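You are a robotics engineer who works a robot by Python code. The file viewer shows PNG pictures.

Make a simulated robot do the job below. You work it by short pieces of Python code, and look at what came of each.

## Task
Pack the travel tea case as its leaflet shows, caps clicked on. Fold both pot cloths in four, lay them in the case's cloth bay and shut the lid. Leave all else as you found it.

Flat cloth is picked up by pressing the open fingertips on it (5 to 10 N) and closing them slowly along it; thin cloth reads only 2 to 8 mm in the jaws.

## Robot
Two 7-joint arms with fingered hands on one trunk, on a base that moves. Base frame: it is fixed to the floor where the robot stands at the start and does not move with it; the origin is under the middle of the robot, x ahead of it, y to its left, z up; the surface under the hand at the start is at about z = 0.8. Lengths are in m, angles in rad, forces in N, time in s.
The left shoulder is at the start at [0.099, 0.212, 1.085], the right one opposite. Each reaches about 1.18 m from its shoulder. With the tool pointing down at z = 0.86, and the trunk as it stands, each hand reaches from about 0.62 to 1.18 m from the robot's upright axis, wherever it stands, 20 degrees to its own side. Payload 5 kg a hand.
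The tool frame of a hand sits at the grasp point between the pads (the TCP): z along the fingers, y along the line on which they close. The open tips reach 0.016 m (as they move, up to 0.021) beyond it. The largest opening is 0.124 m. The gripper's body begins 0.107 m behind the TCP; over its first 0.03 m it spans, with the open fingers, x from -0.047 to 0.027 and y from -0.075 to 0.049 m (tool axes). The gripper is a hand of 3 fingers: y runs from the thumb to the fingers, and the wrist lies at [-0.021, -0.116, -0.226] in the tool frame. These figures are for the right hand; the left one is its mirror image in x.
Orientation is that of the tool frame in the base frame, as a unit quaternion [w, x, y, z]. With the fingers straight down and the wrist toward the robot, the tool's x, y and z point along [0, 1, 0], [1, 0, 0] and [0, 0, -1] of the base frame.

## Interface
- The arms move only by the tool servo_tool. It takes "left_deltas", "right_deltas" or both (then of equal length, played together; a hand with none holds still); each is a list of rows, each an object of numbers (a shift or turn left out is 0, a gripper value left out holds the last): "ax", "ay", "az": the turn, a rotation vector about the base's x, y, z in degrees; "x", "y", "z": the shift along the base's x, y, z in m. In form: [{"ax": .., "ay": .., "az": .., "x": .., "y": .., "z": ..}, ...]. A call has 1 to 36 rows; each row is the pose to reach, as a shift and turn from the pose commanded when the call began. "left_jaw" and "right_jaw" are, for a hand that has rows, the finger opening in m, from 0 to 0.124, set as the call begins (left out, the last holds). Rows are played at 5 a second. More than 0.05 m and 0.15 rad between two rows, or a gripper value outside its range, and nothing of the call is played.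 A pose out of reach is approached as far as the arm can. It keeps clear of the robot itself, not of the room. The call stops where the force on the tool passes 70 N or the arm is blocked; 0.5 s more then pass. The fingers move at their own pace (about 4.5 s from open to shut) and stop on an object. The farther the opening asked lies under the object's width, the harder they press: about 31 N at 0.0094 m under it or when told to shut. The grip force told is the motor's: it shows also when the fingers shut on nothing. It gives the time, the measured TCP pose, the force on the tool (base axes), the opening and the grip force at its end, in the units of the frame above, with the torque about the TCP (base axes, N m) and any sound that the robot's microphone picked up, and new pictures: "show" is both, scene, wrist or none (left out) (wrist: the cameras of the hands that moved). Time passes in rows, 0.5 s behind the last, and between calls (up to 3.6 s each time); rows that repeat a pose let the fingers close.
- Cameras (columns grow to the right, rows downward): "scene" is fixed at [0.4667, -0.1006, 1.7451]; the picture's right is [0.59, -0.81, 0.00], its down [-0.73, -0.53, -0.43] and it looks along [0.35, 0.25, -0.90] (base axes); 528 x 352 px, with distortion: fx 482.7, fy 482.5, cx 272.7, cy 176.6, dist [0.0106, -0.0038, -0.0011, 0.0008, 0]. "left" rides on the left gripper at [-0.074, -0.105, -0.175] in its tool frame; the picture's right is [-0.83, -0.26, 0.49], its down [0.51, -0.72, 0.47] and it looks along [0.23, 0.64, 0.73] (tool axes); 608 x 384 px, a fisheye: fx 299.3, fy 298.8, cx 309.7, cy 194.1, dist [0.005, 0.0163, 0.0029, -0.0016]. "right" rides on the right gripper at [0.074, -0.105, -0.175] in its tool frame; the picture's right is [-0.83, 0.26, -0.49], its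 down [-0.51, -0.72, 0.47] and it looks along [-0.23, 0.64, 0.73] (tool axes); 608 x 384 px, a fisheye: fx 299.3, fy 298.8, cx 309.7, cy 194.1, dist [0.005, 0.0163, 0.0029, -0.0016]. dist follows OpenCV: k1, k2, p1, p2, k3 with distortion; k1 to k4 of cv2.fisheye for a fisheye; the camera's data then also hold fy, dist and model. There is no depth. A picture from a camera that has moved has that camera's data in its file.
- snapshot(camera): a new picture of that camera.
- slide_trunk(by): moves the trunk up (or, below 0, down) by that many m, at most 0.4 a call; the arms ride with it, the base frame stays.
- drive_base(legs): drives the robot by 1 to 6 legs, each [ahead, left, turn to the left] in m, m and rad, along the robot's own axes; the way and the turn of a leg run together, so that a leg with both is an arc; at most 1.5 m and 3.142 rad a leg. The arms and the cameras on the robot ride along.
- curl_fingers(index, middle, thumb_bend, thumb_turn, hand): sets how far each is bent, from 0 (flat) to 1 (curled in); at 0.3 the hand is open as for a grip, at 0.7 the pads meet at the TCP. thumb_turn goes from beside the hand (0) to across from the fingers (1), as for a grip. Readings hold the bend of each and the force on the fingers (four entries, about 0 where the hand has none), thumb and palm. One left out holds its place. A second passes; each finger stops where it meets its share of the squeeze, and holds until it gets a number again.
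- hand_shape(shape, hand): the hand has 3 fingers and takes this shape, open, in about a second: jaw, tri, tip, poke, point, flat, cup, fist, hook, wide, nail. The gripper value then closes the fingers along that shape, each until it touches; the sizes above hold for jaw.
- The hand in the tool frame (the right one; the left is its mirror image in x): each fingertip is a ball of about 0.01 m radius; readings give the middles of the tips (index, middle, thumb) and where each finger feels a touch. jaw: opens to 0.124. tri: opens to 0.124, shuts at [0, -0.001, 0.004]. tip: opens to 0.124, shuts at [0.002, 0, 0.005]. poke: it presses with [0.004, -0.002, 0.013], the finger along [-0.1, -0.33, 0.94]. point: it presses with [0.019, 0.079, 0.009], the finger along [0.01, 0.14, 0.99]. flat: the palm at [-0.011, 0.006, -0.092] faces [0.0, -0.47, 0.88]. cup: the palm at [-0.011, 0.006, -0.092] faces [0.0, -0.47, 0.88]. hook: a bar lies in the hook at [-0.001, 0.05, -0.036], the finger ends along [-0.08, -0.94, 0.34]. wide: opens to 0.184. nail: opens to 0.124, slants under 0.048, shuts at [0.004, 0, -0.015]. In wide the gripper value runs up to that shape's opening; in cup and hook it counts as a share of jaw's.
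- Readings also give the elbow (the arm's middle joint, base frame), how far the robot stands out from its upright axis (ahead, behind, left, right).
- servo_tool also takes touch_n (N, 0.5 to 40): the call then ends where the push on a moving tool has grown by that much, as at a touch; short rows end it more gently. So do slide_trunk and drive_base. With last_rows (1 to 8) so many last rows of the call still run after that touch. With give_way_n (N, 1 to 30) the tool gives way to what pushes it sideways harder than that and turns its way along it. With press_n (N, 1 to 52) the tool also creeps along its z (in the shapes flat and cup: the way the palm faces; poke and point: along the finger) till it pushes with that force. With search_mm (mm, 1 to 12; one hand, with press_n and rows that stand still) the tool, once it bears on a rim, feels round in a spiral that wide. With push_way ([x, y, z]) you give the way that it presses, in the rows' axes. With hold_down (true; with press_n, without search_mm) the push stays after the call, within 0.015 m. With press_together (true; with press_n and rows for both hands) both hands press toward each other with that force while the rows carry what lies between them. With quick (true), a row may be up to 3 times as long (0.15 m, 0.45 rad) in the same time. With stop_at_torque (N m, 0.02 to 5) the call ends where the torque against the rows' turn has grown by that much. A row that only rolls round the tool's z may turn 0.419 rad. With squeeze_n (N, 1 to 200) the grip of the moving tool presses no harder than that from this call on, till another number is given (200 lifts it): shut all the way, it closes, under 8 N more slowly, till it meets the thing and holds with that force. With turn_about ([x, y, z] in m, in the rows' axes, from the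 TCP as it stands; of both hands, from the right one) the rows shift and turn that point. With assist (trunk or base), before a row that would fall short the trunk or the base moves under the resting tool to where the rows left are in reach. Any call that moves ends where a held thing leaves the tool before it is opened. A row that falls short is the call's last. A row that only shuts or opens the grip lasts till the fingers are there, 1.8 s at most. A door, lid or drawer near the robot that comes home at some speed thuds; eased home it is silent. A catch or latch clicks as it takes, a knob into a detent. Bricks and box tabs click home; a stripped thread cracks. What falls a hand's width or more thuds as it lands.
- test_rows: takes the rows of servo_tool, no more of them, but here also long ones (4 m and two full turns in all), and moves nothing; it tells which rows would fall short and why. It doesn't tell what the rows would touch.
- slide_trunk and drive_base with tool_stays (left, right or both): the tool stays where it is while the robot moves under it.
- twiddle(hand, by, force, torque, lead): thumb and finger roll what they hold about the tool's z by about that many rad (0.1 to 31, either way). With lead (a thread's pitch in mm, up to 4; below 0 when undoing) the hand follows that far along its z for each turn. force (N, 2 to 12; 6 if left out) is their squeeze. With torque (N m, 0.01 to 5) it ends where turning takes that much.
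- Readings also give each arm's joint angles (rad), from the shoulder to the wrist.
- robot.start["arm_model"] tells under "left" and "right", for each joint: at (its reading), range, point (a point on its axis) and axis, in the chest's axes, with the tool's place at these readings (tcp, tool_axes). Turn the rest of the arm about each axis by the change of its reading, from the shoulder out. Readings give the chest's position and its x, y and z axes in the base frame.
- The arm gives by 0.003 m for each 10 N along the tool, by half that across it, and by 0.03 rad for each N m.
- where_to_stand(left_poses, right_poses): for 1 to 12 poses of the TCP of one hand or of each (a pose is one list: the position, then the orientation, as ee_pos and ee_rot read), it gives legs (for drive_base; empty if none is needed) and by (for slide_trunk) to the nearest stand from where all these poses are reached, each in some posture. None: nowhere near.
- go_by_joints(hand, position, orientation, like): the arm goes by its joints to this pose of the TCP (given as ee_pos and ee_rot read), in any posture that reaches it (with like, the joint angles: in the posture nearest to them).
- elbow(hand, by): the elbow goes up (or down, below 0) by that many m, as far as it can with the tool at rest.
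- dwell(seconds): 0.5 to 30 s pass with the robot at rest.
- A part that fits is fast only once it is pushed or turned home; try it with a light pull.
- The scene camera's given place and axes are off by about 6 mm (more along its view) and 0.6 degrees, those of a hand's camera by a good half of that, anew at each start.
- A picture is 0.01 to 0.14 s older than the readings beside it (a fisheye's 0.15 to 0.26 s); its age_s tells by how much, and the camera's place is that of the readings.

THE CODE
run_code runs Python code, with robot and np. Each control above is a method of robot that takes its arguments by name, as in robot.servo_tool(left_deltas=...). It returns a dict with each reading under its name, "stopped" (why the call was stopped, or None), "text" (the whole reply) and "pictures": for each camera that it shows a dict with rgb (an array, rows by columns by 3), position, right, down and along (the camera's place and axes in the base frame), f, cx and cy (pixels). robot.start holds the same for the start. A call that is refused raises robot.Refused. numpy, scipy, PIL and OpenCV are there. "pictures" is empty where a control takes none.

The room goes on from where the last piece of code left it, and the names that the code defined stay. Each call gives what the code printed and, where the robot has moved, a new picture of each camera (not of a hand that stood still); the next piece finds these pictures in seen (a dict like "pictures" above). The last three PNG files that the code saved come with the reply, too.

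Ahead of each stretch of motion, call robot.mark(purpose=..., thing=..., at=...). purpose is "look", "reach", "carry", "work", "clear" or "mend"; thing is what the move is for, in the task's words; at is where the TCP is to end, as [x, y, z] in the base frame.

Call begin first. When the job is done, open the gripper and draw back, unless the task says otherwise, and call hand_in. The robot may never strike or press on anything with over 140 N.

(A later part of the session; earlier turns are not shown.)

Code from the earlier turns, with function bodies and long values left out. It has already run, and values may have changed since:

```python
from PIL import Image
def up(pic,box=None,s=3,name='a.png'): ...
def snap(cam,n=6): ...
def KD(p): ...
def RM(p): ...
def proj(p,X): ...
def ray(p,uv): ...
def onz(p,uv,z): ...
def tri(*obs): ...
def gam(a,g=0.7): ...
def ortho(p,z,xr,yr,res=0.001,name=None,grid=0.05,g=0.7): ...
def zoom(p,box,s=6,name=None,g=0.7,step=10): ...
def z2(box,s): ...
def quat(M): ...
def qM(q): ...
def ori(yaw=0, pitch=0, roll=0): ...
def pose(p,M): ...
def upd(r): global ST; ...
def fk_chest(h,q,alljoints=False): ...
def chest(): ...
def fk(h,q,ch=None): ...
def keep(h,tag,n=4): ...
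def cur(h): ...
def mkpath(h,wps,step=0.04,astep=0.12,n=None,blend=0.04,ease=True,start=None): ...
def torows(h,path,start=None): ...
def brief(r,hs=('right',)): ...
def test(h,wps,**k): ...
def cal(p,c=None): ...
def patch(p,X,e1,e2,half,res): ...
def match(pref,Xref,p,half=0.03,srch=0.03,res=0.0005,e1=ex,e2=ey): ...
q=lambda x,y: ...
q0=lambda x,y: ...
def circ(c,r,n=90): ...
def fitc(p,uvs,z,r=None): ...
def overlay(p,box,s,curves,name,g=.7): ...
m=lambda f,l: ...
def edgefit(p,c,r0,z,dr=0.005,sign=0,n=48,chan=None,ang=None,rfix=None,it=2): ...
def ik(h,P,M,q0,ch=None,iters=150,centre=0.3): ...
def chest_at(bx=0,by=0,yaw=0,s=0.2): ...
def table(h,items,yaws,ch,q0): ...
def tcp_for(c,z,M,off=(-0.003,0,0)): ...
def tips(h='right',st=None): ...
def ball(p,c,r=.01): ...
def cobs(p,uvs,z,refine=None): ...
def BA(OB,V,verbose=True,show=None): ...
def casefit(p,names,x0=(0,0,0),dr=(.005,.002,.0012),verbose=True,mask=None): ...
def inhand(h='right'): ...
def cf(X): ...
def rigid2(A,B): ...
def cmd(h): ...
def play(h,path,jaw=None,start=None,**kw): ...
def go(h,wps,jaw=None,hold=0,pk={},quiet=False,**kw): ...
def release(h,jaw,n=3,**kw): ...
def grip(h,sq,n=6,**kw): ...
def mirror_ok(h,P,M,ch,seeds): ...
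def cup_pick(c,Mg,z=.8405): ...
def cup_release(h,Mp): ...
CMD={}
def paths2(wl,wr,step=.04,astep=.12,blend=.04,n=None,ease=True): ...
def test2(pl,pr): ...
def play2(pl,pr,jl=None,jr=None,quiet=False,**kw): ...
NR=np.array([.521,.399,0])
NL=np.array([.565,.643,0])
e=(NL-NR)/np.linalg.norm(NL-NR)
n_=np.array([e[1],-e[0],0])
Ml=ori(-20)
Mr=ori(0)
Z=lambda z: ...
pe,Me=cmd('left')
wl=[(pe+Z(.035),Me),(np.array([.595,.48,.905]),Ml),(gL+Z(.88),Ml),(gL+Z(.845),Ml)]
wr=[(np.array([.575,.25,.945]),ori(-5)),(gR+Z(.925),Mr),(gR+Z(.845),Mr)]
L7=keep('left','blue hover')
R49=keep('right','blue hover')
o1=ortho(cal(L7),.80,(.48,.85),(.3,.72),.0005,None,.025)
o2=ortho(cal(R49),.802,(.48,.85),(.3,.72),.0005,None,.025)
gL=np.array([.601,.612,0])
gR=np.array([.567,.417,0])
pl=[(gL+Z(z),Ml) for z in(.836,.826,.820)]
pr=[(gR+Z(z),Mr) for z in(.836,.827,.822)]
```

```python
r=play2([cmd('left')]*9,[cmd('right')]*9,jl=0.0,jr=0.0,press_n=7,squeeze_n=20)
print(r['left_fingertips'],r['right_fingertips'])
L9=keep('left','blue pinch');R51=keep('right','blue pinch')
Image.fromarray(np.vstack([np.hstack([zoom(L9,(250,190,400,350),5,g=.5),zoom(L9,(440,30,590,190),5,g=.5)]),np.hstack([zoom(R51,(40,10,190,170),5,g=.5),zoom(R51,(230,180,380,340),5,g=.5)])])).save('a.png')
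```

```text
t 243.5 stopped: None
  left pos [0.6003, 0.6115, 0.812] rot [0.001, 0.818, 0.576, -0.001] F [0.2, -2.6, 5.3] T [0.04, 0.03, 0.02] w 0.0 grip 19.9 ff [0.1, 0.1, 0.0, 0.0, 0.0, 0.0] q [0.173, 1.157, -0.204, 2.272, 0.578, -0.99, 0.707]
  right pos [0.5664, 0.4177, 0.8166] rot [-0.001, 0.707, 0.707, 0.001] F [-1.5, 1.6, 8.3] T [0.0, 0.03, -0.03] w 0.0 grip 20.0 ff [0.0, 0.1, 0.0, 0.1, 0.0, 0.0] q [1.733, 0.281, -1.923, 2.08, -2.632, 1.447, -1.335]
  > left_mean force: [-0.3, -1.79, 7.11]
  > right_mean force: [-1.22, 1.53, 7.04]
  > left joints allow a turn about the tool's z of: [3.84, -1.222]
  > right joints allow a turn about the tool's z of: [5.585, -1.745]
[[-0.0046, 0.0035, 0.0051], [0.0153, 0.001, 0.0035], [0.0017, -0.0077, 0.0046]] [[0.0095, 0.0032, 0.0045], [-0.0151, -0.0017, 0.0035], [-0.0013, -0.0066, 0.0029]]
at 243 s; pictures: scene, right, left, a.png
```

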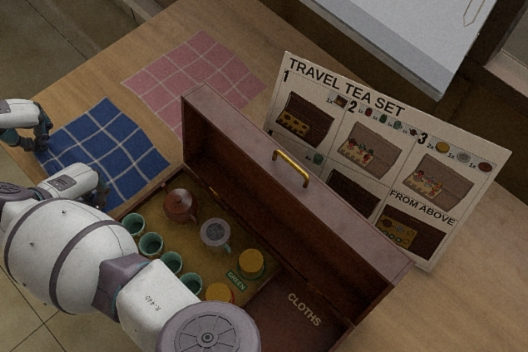

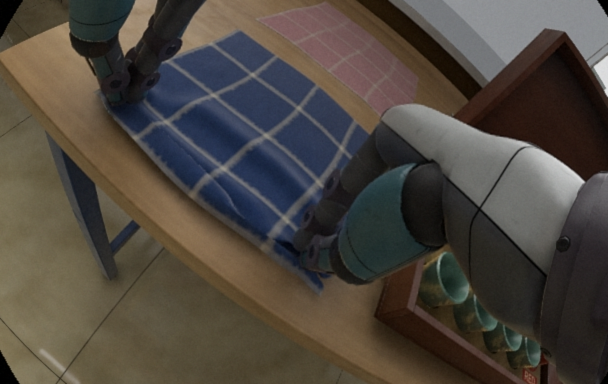

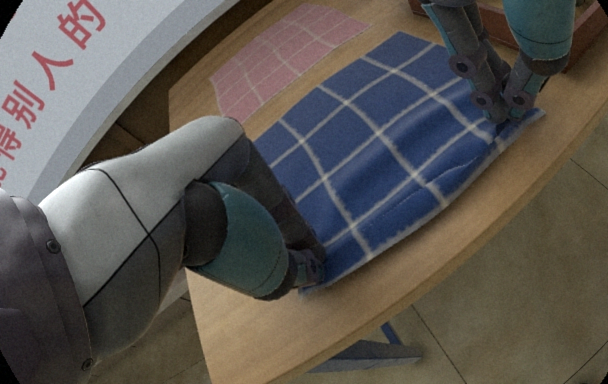

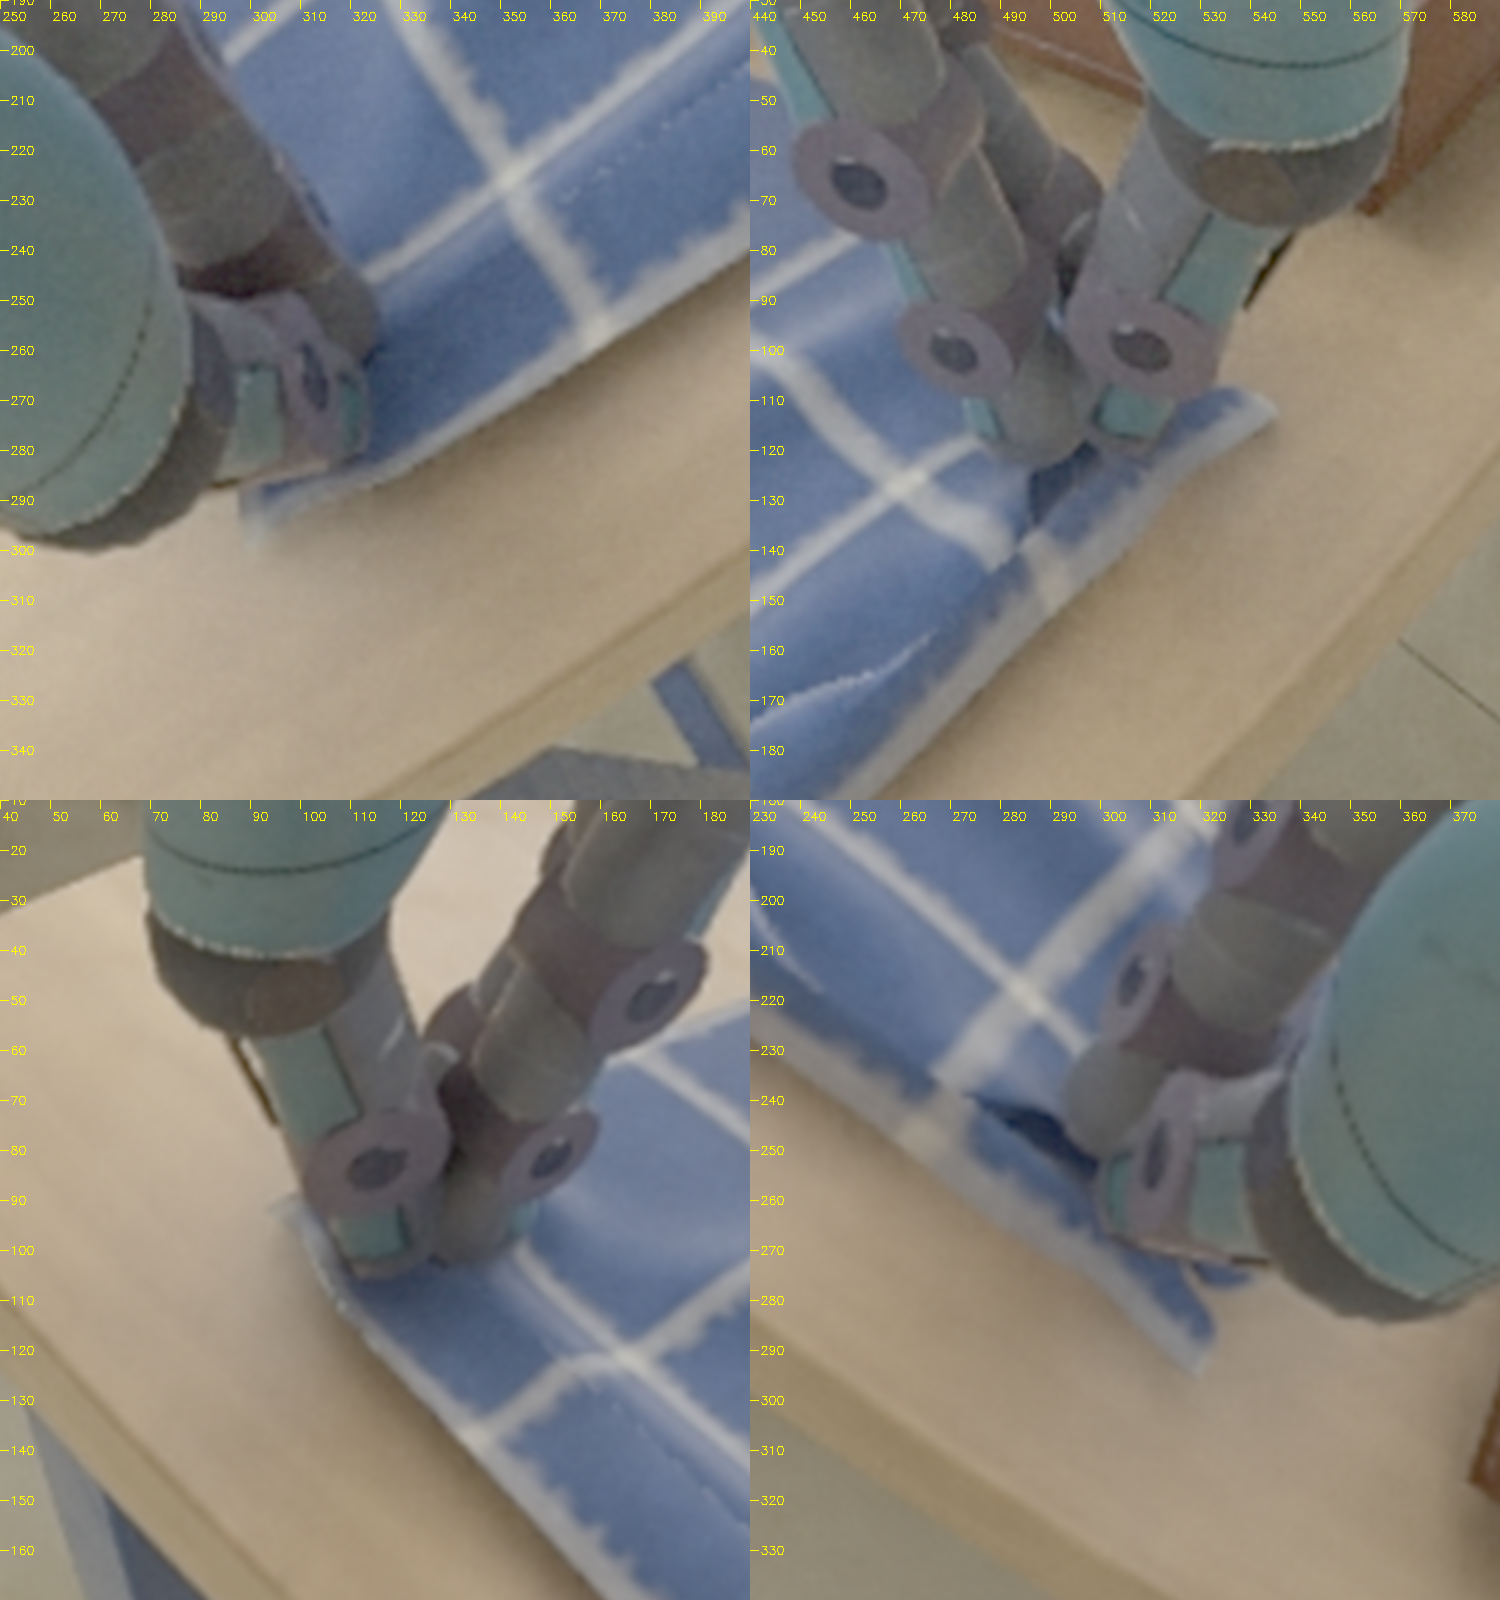

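```python
pL,_=cur('left');pR,_=cur('right')
CMD['left']=(pL-Z(.002),Ml);CMD['right']=(pR-Z(.002),Mr)
ks=[(0,.003,.001),(0.002,.012,.002),(.006,.026,.002),(.012,.042,.002),(.018,.055,.002)]
pl=[(pL+a*n_+Z(b)-c*e,Ml) for a,b,c in ks];pr=[(pR+a*n_+Z(b)+c*e,Mr) for a,b,c in ks]
r=play2(pl,pr)
L10=keep('left','blue lift');R52=keep('right','blue lift')
Image.fromarray(np.vstack([zoom(L10,(200,0,608,384),2.2,g=.55,step=50),zoom(R52,(0,0,408,384),2.2,g=.55,step=50)])).save('a.png')
```

```text
t 244.9 stopped: None
  left pos [0.6177, 0.6069, 0.8654] rot [0.0, 0.817, 0.576, -0.003] F [0.2, 0.0, -0.2] T [0.0, 0.03, 0.01] w 0.0 grip 5.9 ff [0.0, 0.0, 0.0, 0.1, 0.0, 0.1] q [0.271, 1.196, -0.185, 2.306, 0.686, -1.073, 0.702]
  right pos [0.5852, 0.4159, 0.8701] rot [0.0, 0.708, 0.706, -0.001] F [0.0, 0.0, -0.4] T [0.03, -0.05, -0.01] w 0.0 grip 2.9 ff [0.1, 0.1, 0.0, 0.0, 0.0, 0.0] q [1.805, 0.293, -1.859, 2.101, -2.531, 1.464, -1.379]
  > left joints allow a turn about the tool's z of: [3.84, -1.047]
  > right joints allow a turn about the tool's z of: [4.887, -1.222]
at 246 s; pictures: scene, right, left, a.png
```

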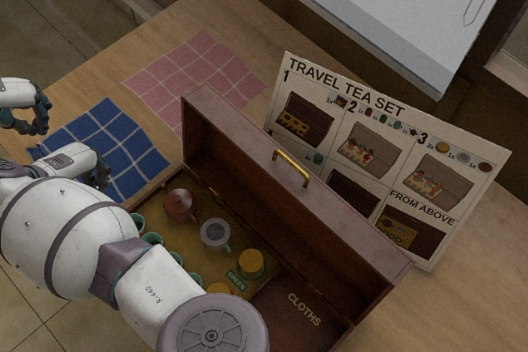

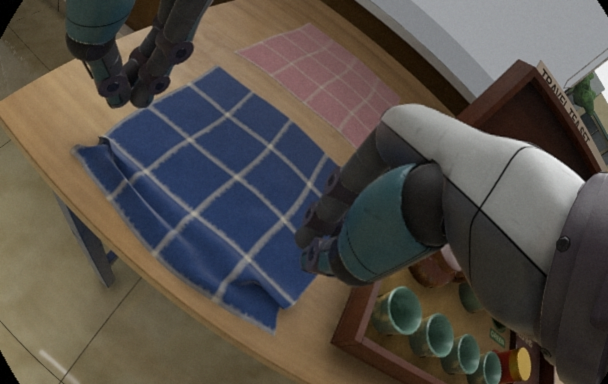

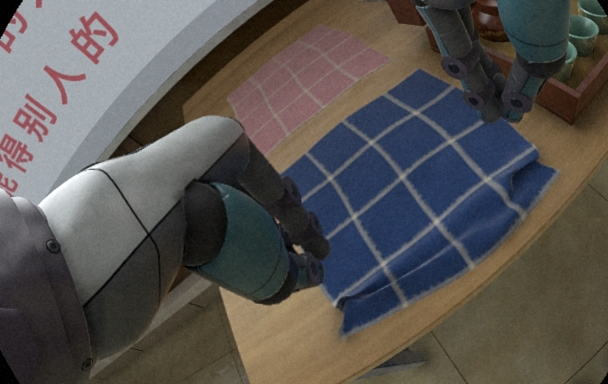

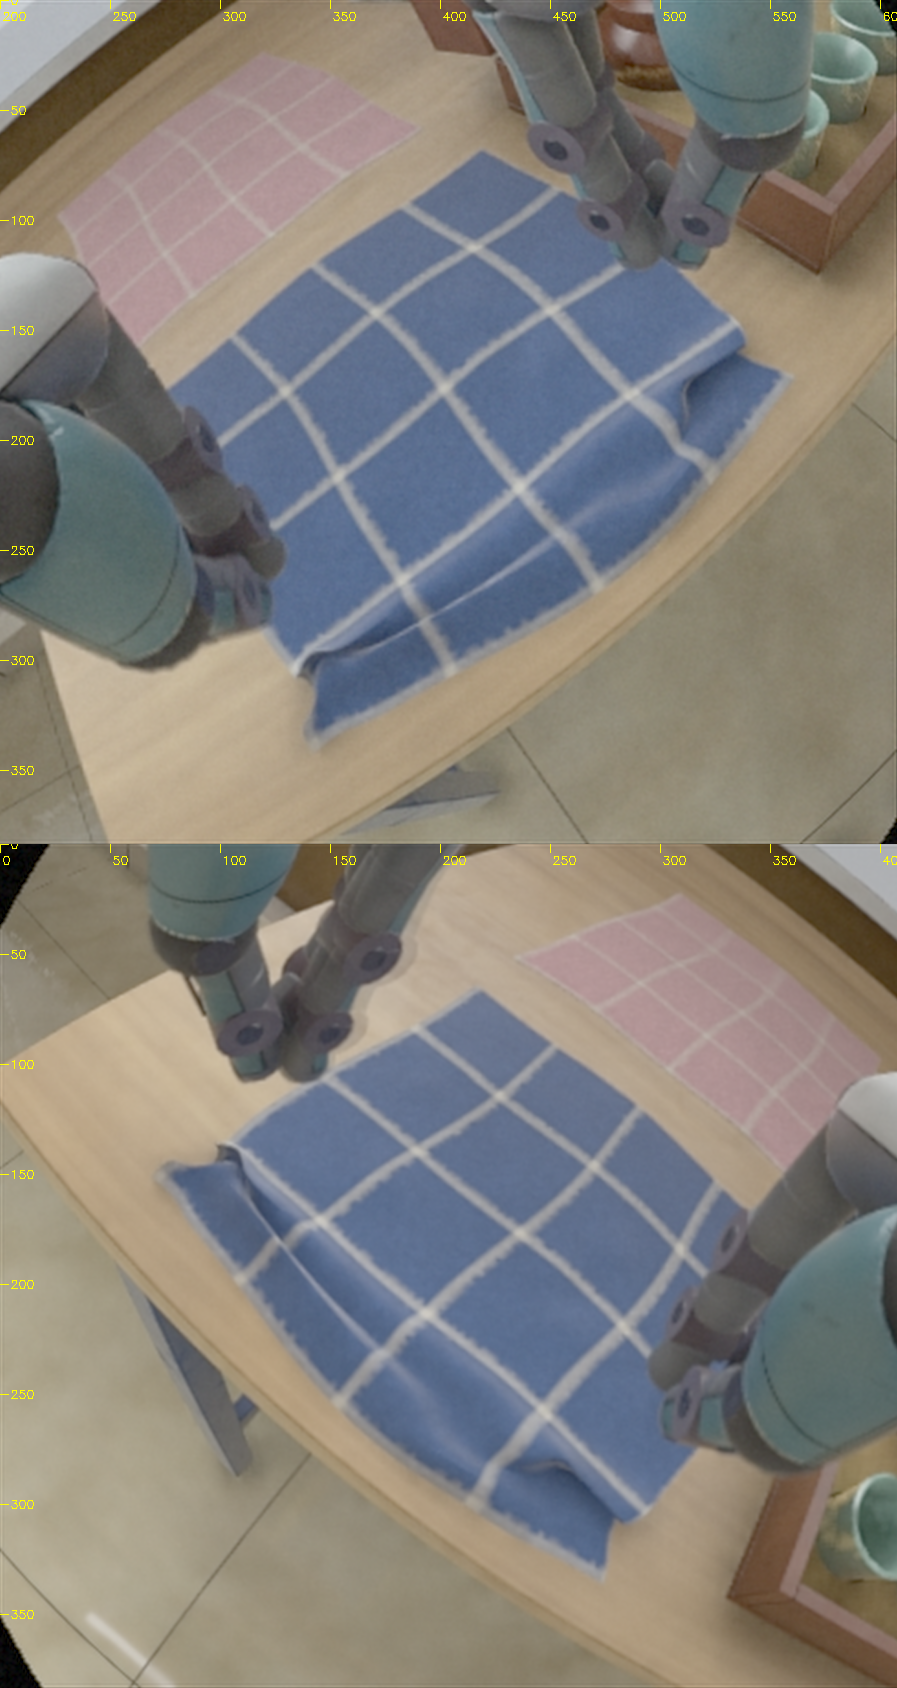

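```python
o1=ortho(cal(L10),.796,(.48,.85),(.3,.72),.0005,None,.025);o2=ortho(cal(R52),.802,(.48,.85),(.3,.72),.0005,None,.025)
Image.fromarray(np.hstack([o1,o2])).save('a.png')
```

```text
at 246 s; pictures: a.png
```

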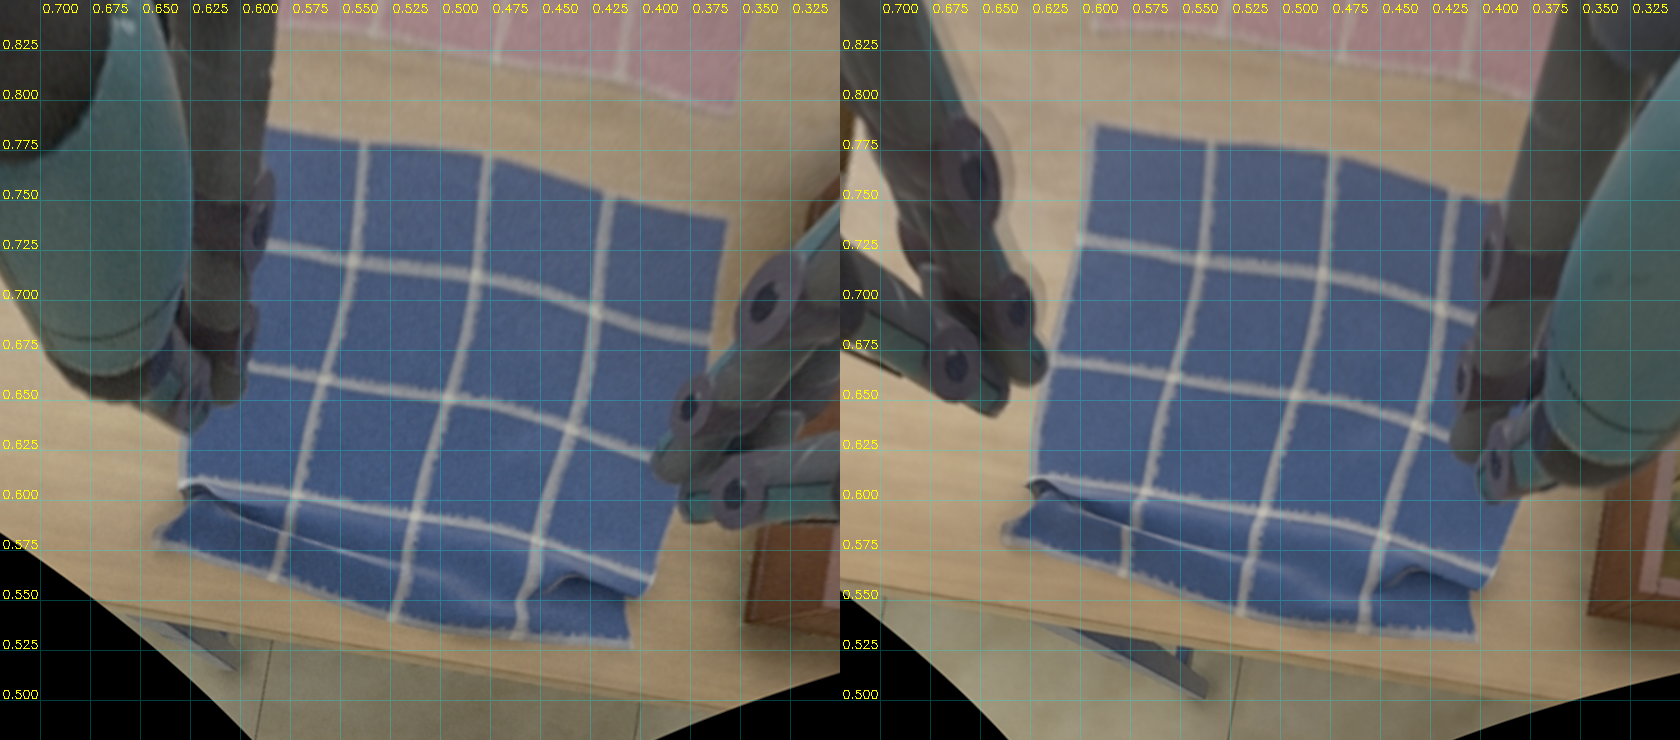

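```python
robot.mark(purpose='mend',thing='blue pot cloth',at=[.666,.587,.812])
gL=np.array([.666,.587,0]);gR=np.array([.626,.410,0]);Ml=ori(-23);Mr=ori(-2)
pl,pr=paths2([(gL+Z(.862),Ml),(gL+Z(.816),Ml)],[(gR+Z(.866),Mr),(gR+Z(.821),Mr)],n=12,blend=.02)
r=play2(pl,pr,jl=.07,jr=.07,quiet=True);print(r['stopped'],r['left_width'],r['right_width'])
r=play2([pl[-1]]*5,[pr[-1]]*5,press_n=8)
L11=keep('left','blue press2');R53=keep('right','blue press2')
robot.mark(purpose='work',thing='blue pot cloth',at=[.666,.587,.812])
r=play2([cmd('left')]*10,[cmd('right')]*10,jl=0.02,jr=0.02,press_n=8,squeeze_n=20)
L12=keep('left','blue half');R54=keep('right','blue half')
Image.fromarray(np.vstack([np.hstack([zoom(L12,(250,160,400,320),5,g=.5),zoom(L12,(440,30,590,190),5,g=.5)]),np.hstack([zoom(R54,(40,10,190,170),5,g=.5),zoom(R54,(230,160,380,320),5,g=.5)])])).save('a.png')
```

```text
None 0.0694 0.0685
t 250.0 stopped: None
  left pos [0.666, 0.5872, 0.8109] rot [-0.001, 0.832, 0.555, 0.0] F [0.5, 0.4, 8.5] T [0.09, -0.07, 0.02] w 0.0691 grip 0.1 ff [0.1, 0.1, 0.0, 0.0, 0.2, 0.0] q [0.44, 1.049, -0.347, 2.133, 0.66, -1.049, 0.541]
  right pos [0.6264, 0.4096, 0.8166] rot [0.004, 0.718, 0.696, 0.003] F [-0.2, -0.8, 8.1] T [0.03, -0.38, -0.02] w 0.0688 grip 0.0 ff [0.1, 0.0, 0.0, 0.0, 0.0, 0.0] q [1.749, 0.279, -1.897, 1.96, -2.599, 1.375, -1.395]
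  > left_mean force: [0.59, 0.21, 5.83]
  > right_mean force: [-0.31, -0.61, 5.84]
  > left joints allow a turn about the tool's z of: [3.665, -1.222]
  > right joints allow a turn about the tool's z of: [5.061, -1.396]
t 253.1 stopped: None
  left pos [0.666, 0.5872, 0.8101] rot [-0.001, 0.832, 0.555, -0.002] F [1.0, -0.2, 8.8] T [0.03, 0.06, 0.02] w 0.0102 grip 1.0 ff [0.1, 0.0, 0.1, 0.0, 4.0, 0.0] q [0.44, 1.049, -0.347, 2.131, 0.665, -1.049, 0.539]
  right pos [0.6266, 0.4101, 0.8165] rot [0.001, 0.721, 0.693, 0.0] F [0.5, -0.6, 5.8] T [0.08, -0.03, 0.0] w 0.0112 grip 0.6 ff [0.2, 0.0, 0.0, 0.0, 1.8, 0.0] q [1.747, 0.278, -1.892, 1.957, -2.587, 1.377, -1.393]
  > left_mean force: [1.07, -0.1, 7.19]
  > left_touch: [-, -, [-0.0046, -0.018, 0.0143]]
  > right_mean force: [0.69, -0.18, 7.46]
  > right_touch: [-, -, [0.0046, -0.0205, 0.0167]]
  > left joints allow a turn about the tool's z of: [3.665, -1.222]
  > right joints allow a turn about the tool's z of: [5.061, -1.396]
at 253 s; pictures: scene, right, left, a.png
```

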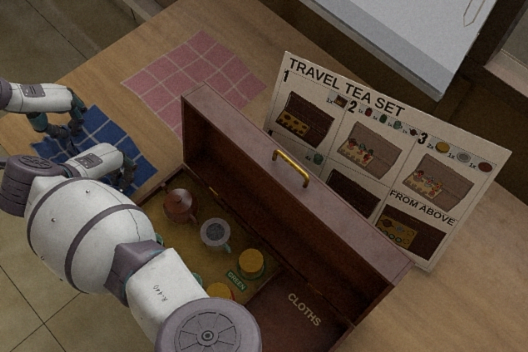

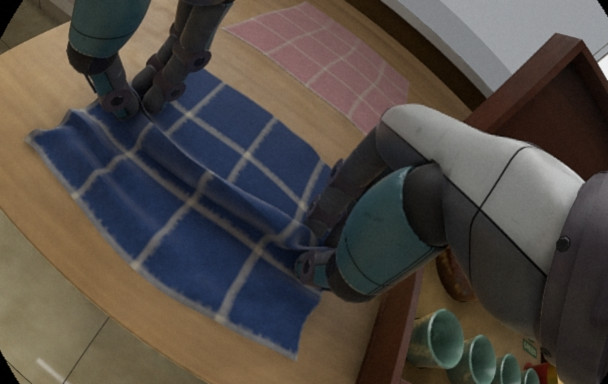

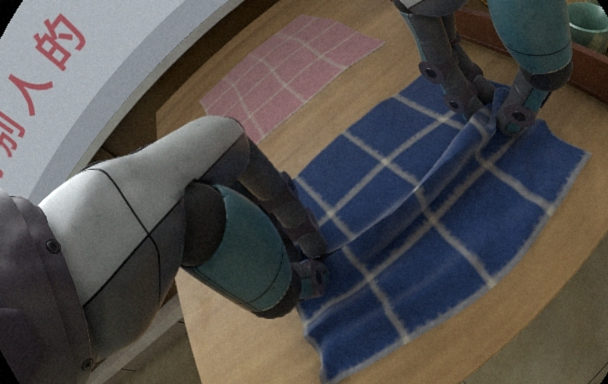

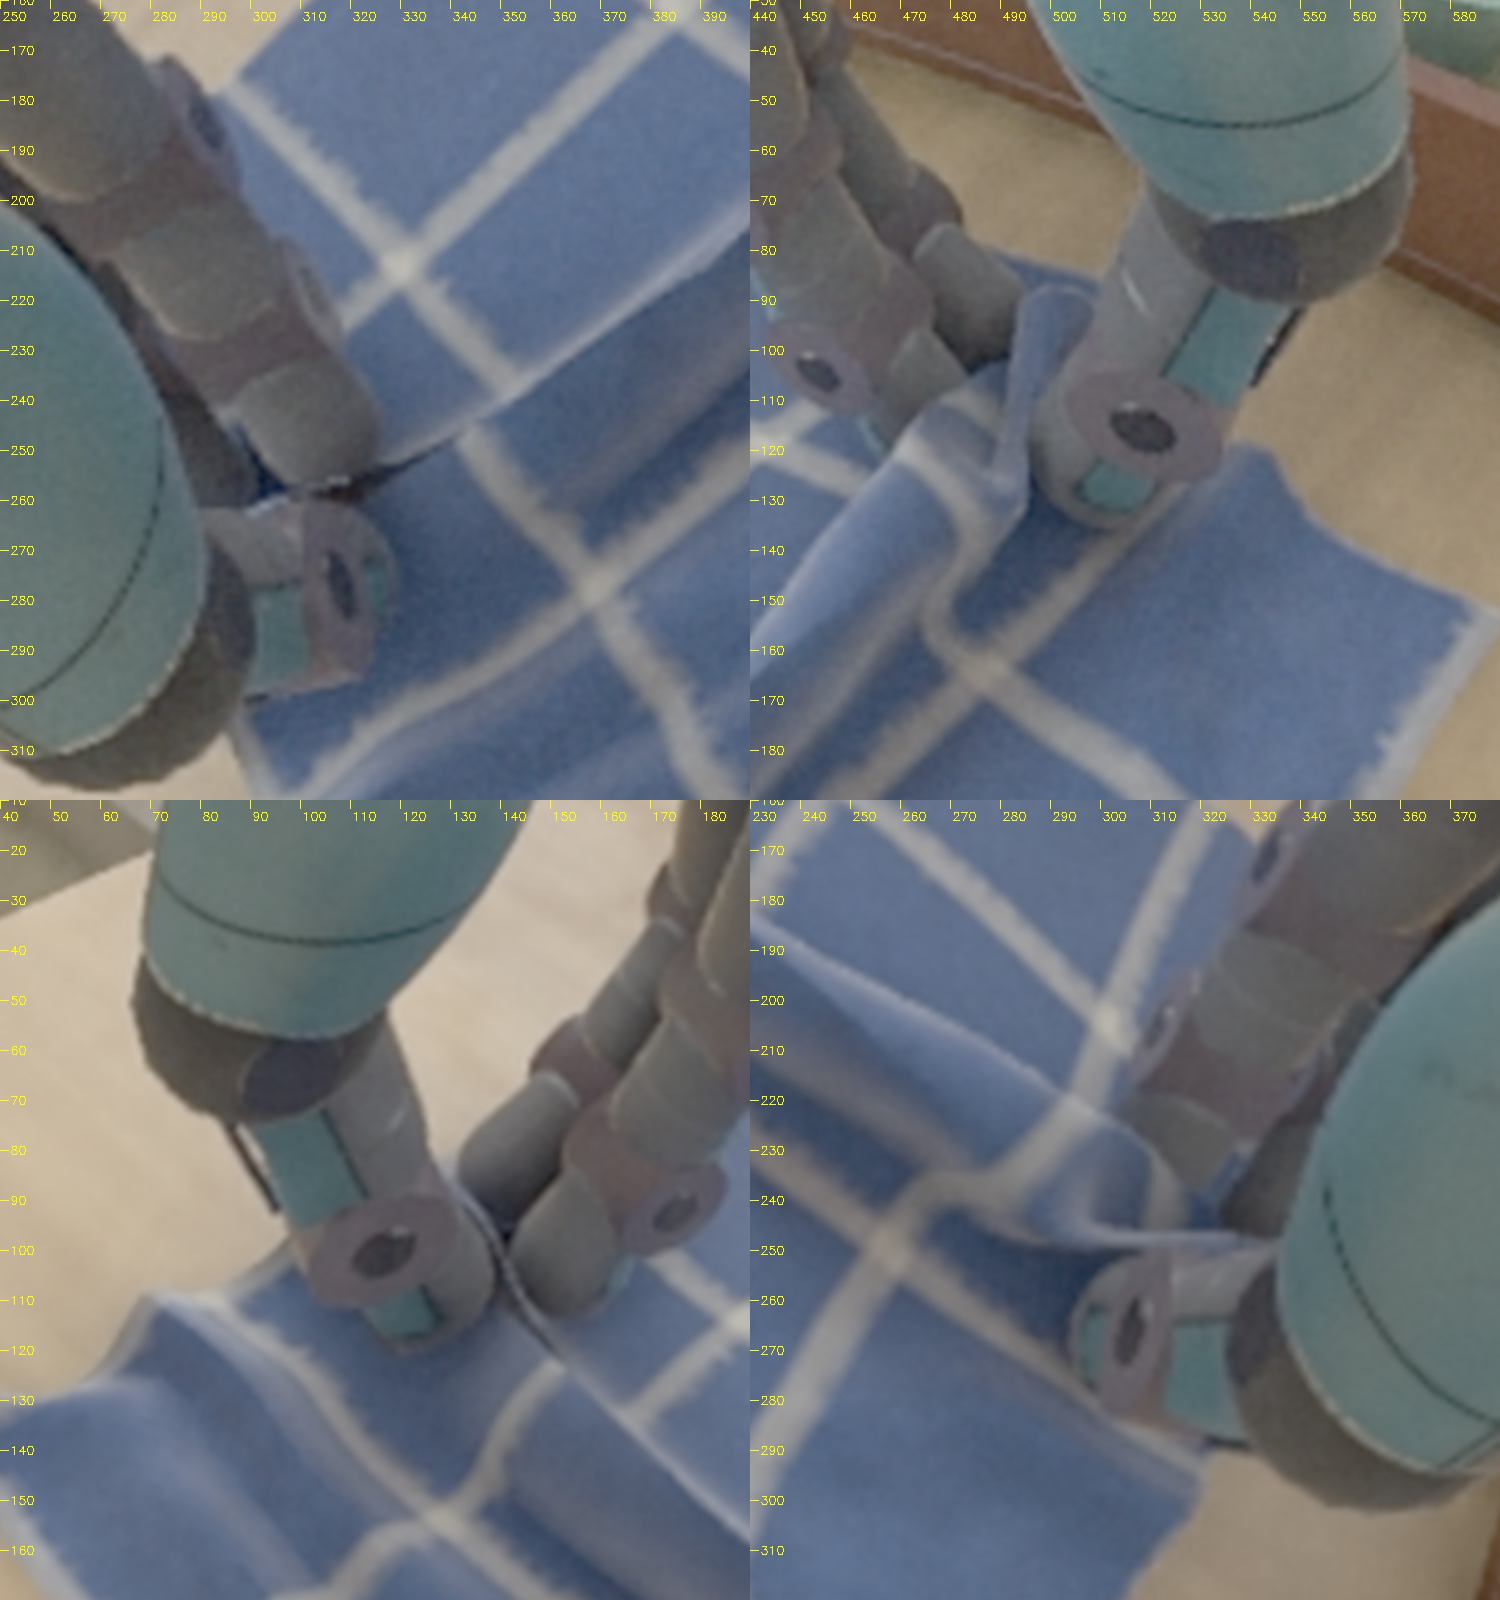

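```python
r=play2([cmd('left')]*5,[cmd('right')]*5,jl=0.0,jr=0.0,press_n=7,squeeze_n=20)
print(r['left_fingertips'],r['right_fingertips'])
L13=keep('left','blue shut');R55=keep('right','blue shut')
Image.fromarray(np.vstack([np.hstack([zoom(L13,(250,160,400,320),5,g=.5),zoom(L13,(440,30,590,190),5,g=.5)]),np.hstack([zoom(R55,(40,10,190,170),5,g=.5),zoom(R55,(230,160,380,320),5,g=.5)])])).save('a.png')
```

```text
t 254.8 stopped: None
  left pos [0.6659, 0.5873, 0.8103] rot [0.0, 0.832, 0.555, -0.002] F [-0.1, -1.5, 7.8] T [-0.05, 0.03, 0.01] w 0.0026 grip 19.9 ff [0.9, 0.0, 0.0, 0.0, 0.1, 0.0] q [0.44, 1.049, -0.346, 2.131, 0.667, -1.045, 0.538]
  right pos [0.6256, 0.41, 0.8158] rot [0.0, 0.721, 0.693, 0.001] F [-0.9, 0.8, 8.3] T [0.11, -0.11, 0.0] w 0.0048 grip 20.5 ff [0.5, 0.0, 0.1, 0.0, 0.0, 0.1] q [1.747, 0.279, -1.892, 1.958, -2.59, 1.375, -1.391]
  > left_mean force: [-0.09, -0.15, 7.21]
  > left_touch: [[-0.0133, 0.0063, 0.0154], -, -]
  > right_mean force: [-0.41, 0.29, 7.11]
  > right_touch: [[0.0128, 0.0093, 0.0149], -, -]
  > left joints allow a turn about the tool's z of: [3.665, -1.222]
  > right joints allow a turn about the tool's z of: [5.061, -1.396]
[[-0.0081, 0.0065, 0.0045], [0.0154, 0.0029, 0.0017], [-0.0001, -0.0117, 0.0016]] [[0.0085, 0.0085, 0.0045], [-0.0157, 0.0067, 0.0025], [0.0013, -0.0106, 0.0033]]
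at 255 s; pictures: scene, right, left, a.png
```

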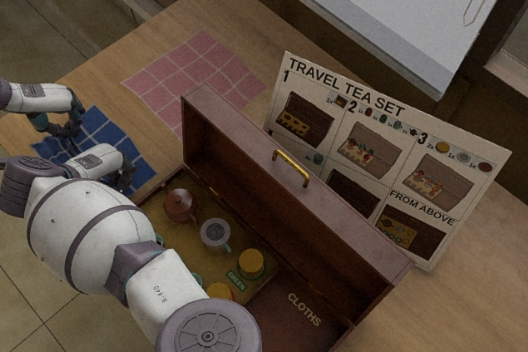

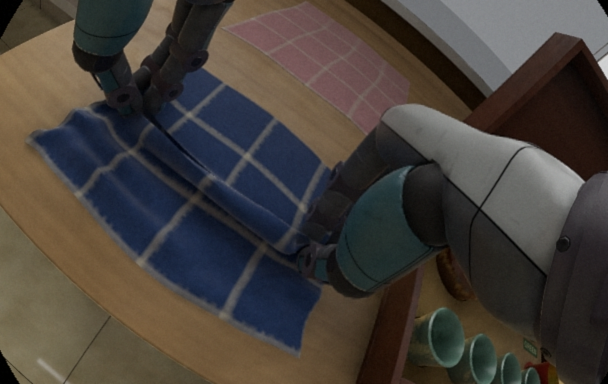

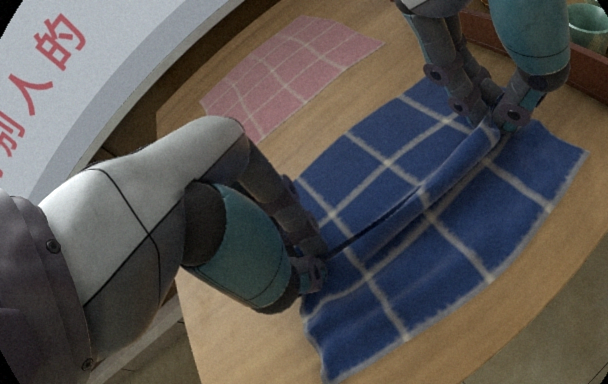

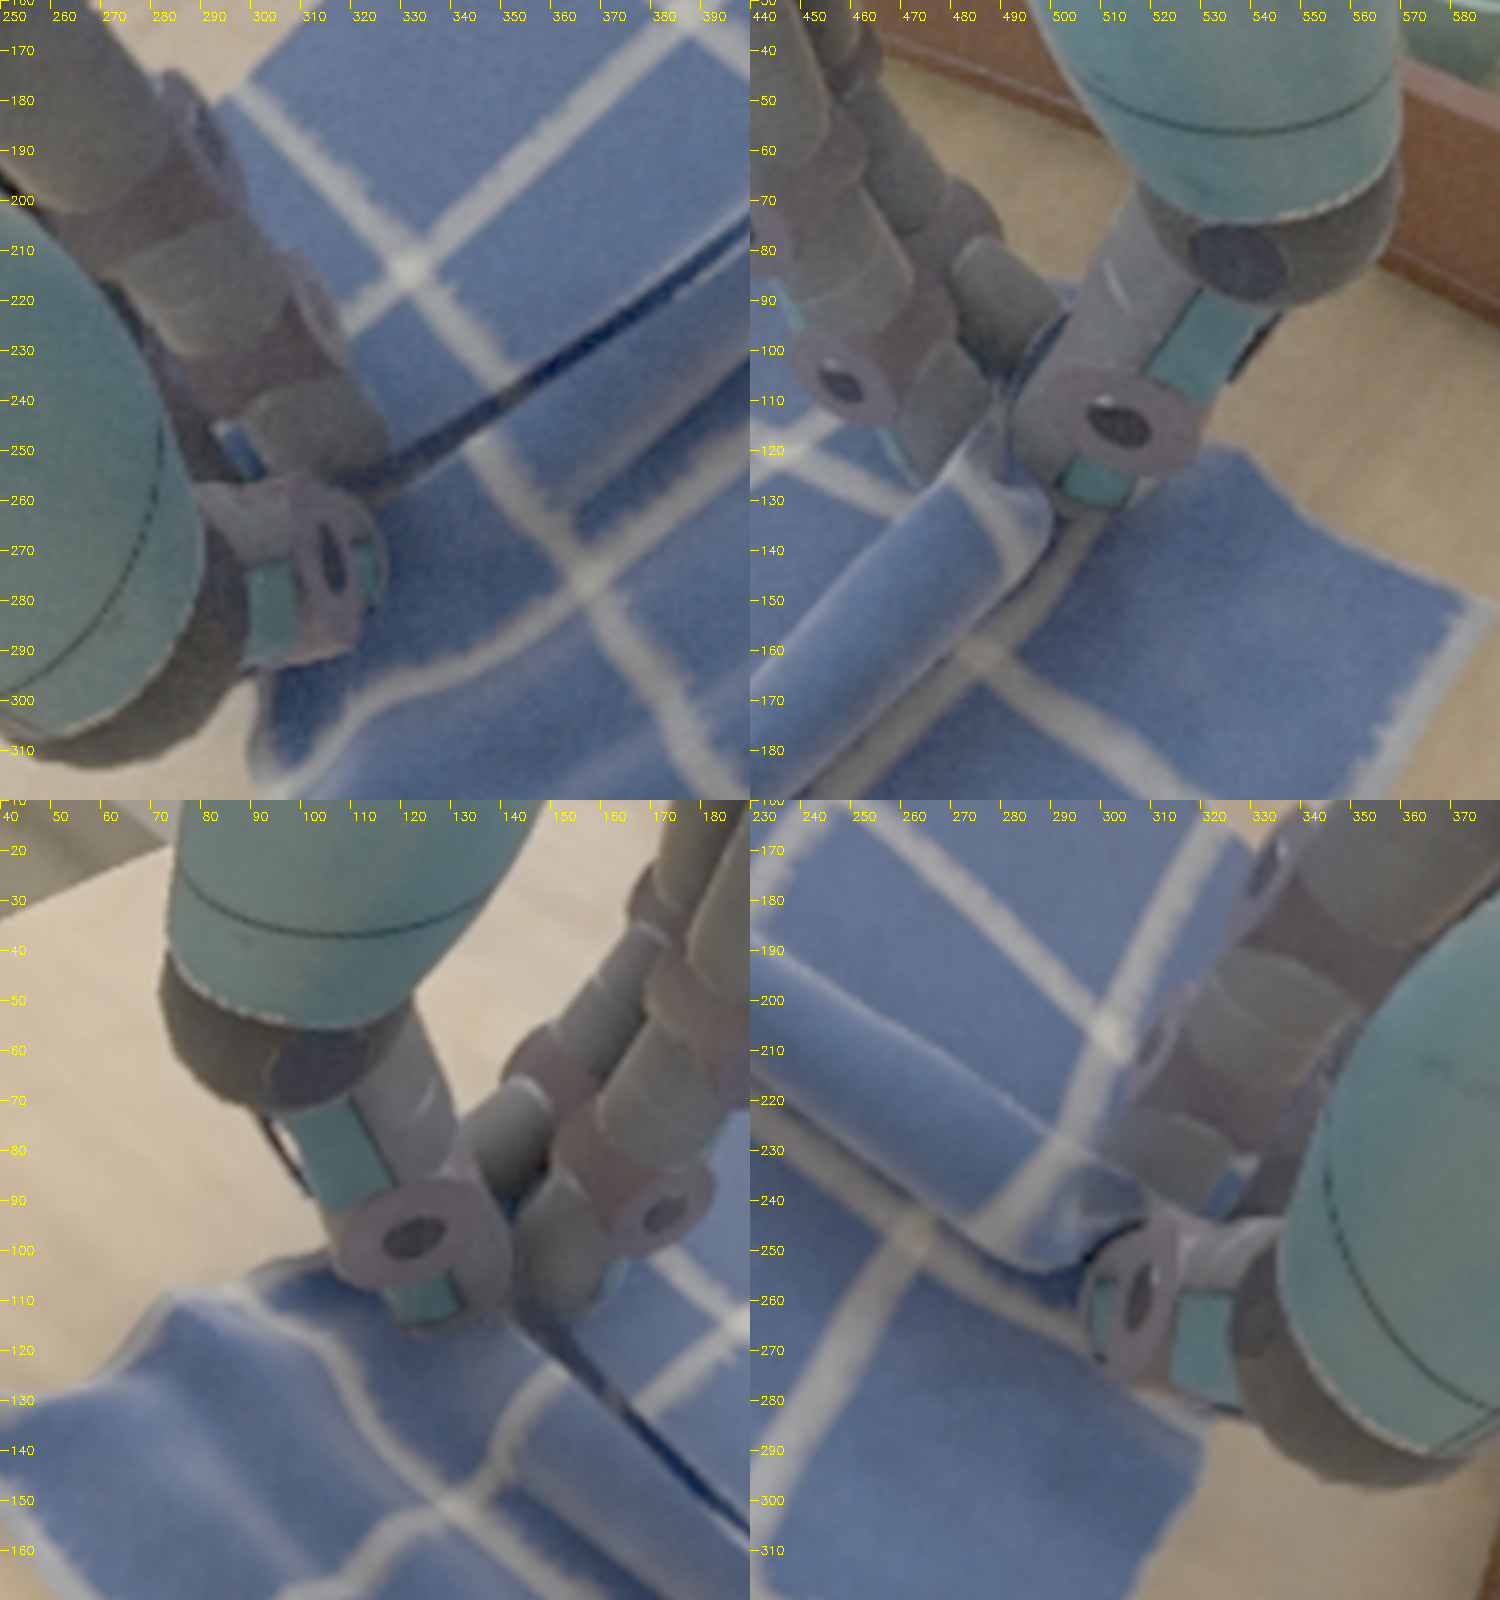

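```python
pL,_=cur('left');pR,_=cur('right')
CMD['left']=(pL-Z(.002),Ml);CMD['right']=(pR-Z(.002),Mr)
e=(pL-pR)*[1,1,0];e/=np.linalg.norm(e);n_=np.array([e[1],-e[0],0])
ks=[(0,.003,.0005),(0.001,.012,.001),(.004,.028,.001),(.008,.046,.001),(.012,.062,.001)]
pl=[(pL+a*n_+Z(b)-c*e,Ml) for a,b,c in ks];pr=[(pR+a*n_+Z(b)+c*e,Mr) for a,b,c in ks]
r=play2(pl,pr)
L14=keep('left','blue lift2');R56=keep('right','blue lift2')
Image.fromarray(np.hstack([zoom(L14,(200,0,608,384),2.2,g=.55,step=50),zoom(R56,(0,0,408,384),2.2,g=.55,step=50)])).save('a.png')
```

```text
t 256.5 stopped: None
  left pos [0.6771, 0.5838, 0.8704] rot [-0.002, 0.832, 0.555, -0.003] F [0.0, 0.1, 0.0] T [-0.02, 0.02, -0.01] w 0.0 grip 20.0 ff [0.0, 0.0, 0.0, 0.0, 0.0, 0.1] q [0.527, 1.079, -0.321, 2.176, 0.756, -1.148, 0.541]
  right pos [0.6387, 0.4079, 0.876] rot [0.0, 0.721, 0.693, -0.001] F [0.0, 0.0, -0.5] T [0.02, -0.04, -0.01] w 0.0045 grip 20.2 ff [0.0, 0.1, 0.0, 0.0, 0.0, 0.0] q [1.822, 0.293, -1.831, 1.993, -2.487, 1.408, -1.435]
  > left joints allow a turn about the tool's z of: [3.665, -1.222]
  > right joints allow a turn about the tool's z of: [4.887, -1.222]
at 257 s; pictures: scene, right, left, a.png
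```

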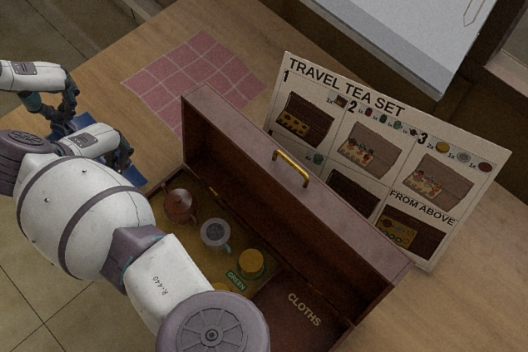

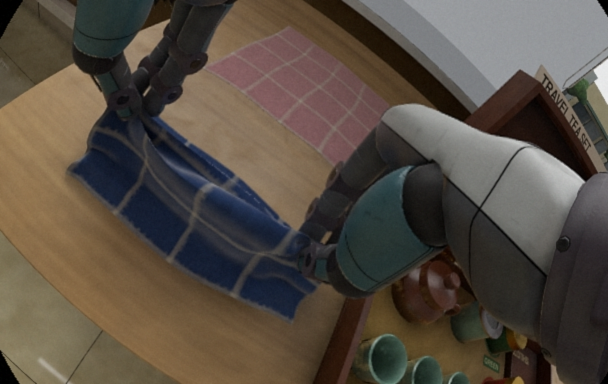

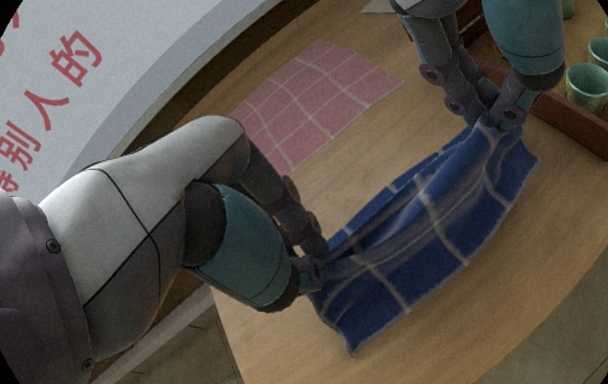

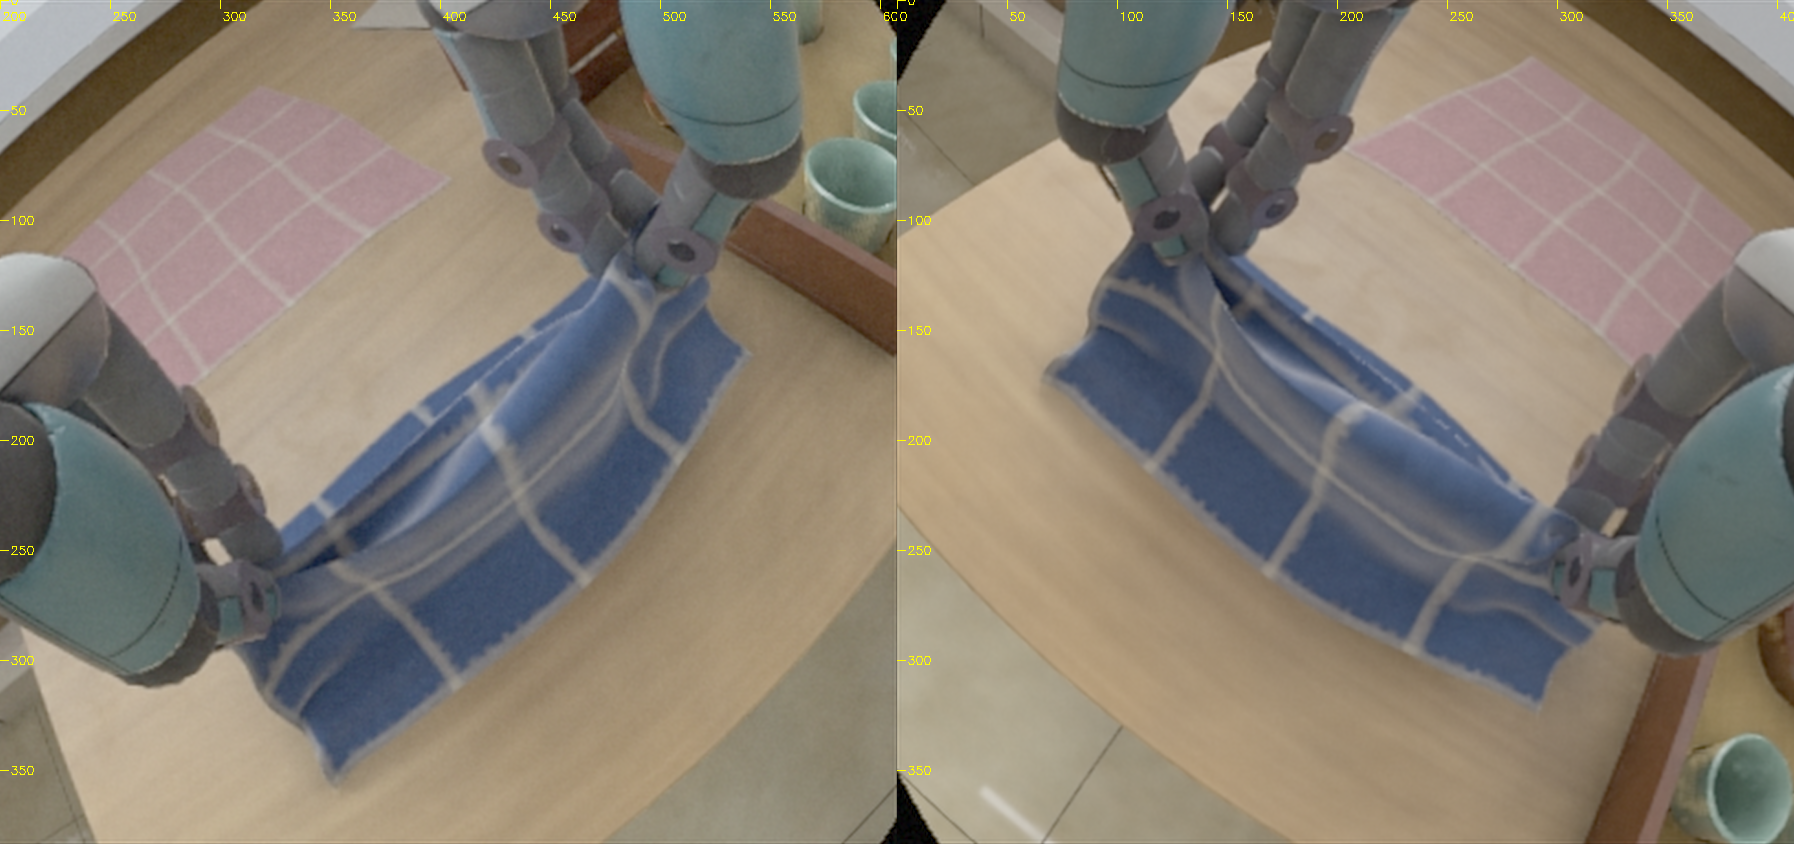

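```python
ks=[(.02,.075,.001),(.035,.088,.001),(.055,.098,.001),(.072,.103,.001),(.08,.105,.001),(.08,.105,.001)]
pl=[(pL+a*n_+Z(b)-c*e+e*a*.2,Ml) for a,b,c in ks];pr=[(pR+a*n_+Z(b)+c*e+e*a*.2,Mr) for a,b,c in ks]
r=play2(pl,pr)
L15=keep('left','blue hang');R57=keep('right','blue hang');S14=keep('scene','blue hang')
Image.fromarray(np.hstack([zoom(L15,(250,60,608,384),2.5,g=.55,step=50),zoom(R57,(20,60,378,384),2.5,g=.55,step=50)])).save('a.png');zoom(S14,(20,40,220,220),6,'b.png');
```

```text
t 258.3 stopped: None
  left pos [0.7469, 0.5846, 0.9134] rot [-0.002, 0.832, 0.555, -0.003] F [0.3, -0.1, -0.2] T [0.0, 0.04, -0.01] w 0.0 grip 19.6 ff [0.0, 0.1, 0.0, 0.0, 0.1, 0.1] q [0.745, 1.012, -0.368, 2.04, 0.846, -1.237, 0.433]
  right pos [0.7084, 0.4082, 0.9193] rot [0.0, 0.721, 0.693, -0.001] F [-0.3, 0.0, -0.5] T [0.04, -0.09, -0.01] w 0.0045 grip 20.4 ff [0.0, 0.1, 0.0, 0.0, 0.1, 0.1] q [1.881, 0.272, -1.77, 1.855, -2.377, 1.342, -1.562]
  > left joints allow a turn about the tool's z of: [3.491, -1.222]
  > right joints allow a turn about the tool's z of: [5.061, -1.047]
at 259 s; pictures: scene, right, left, a.png, b.png
```

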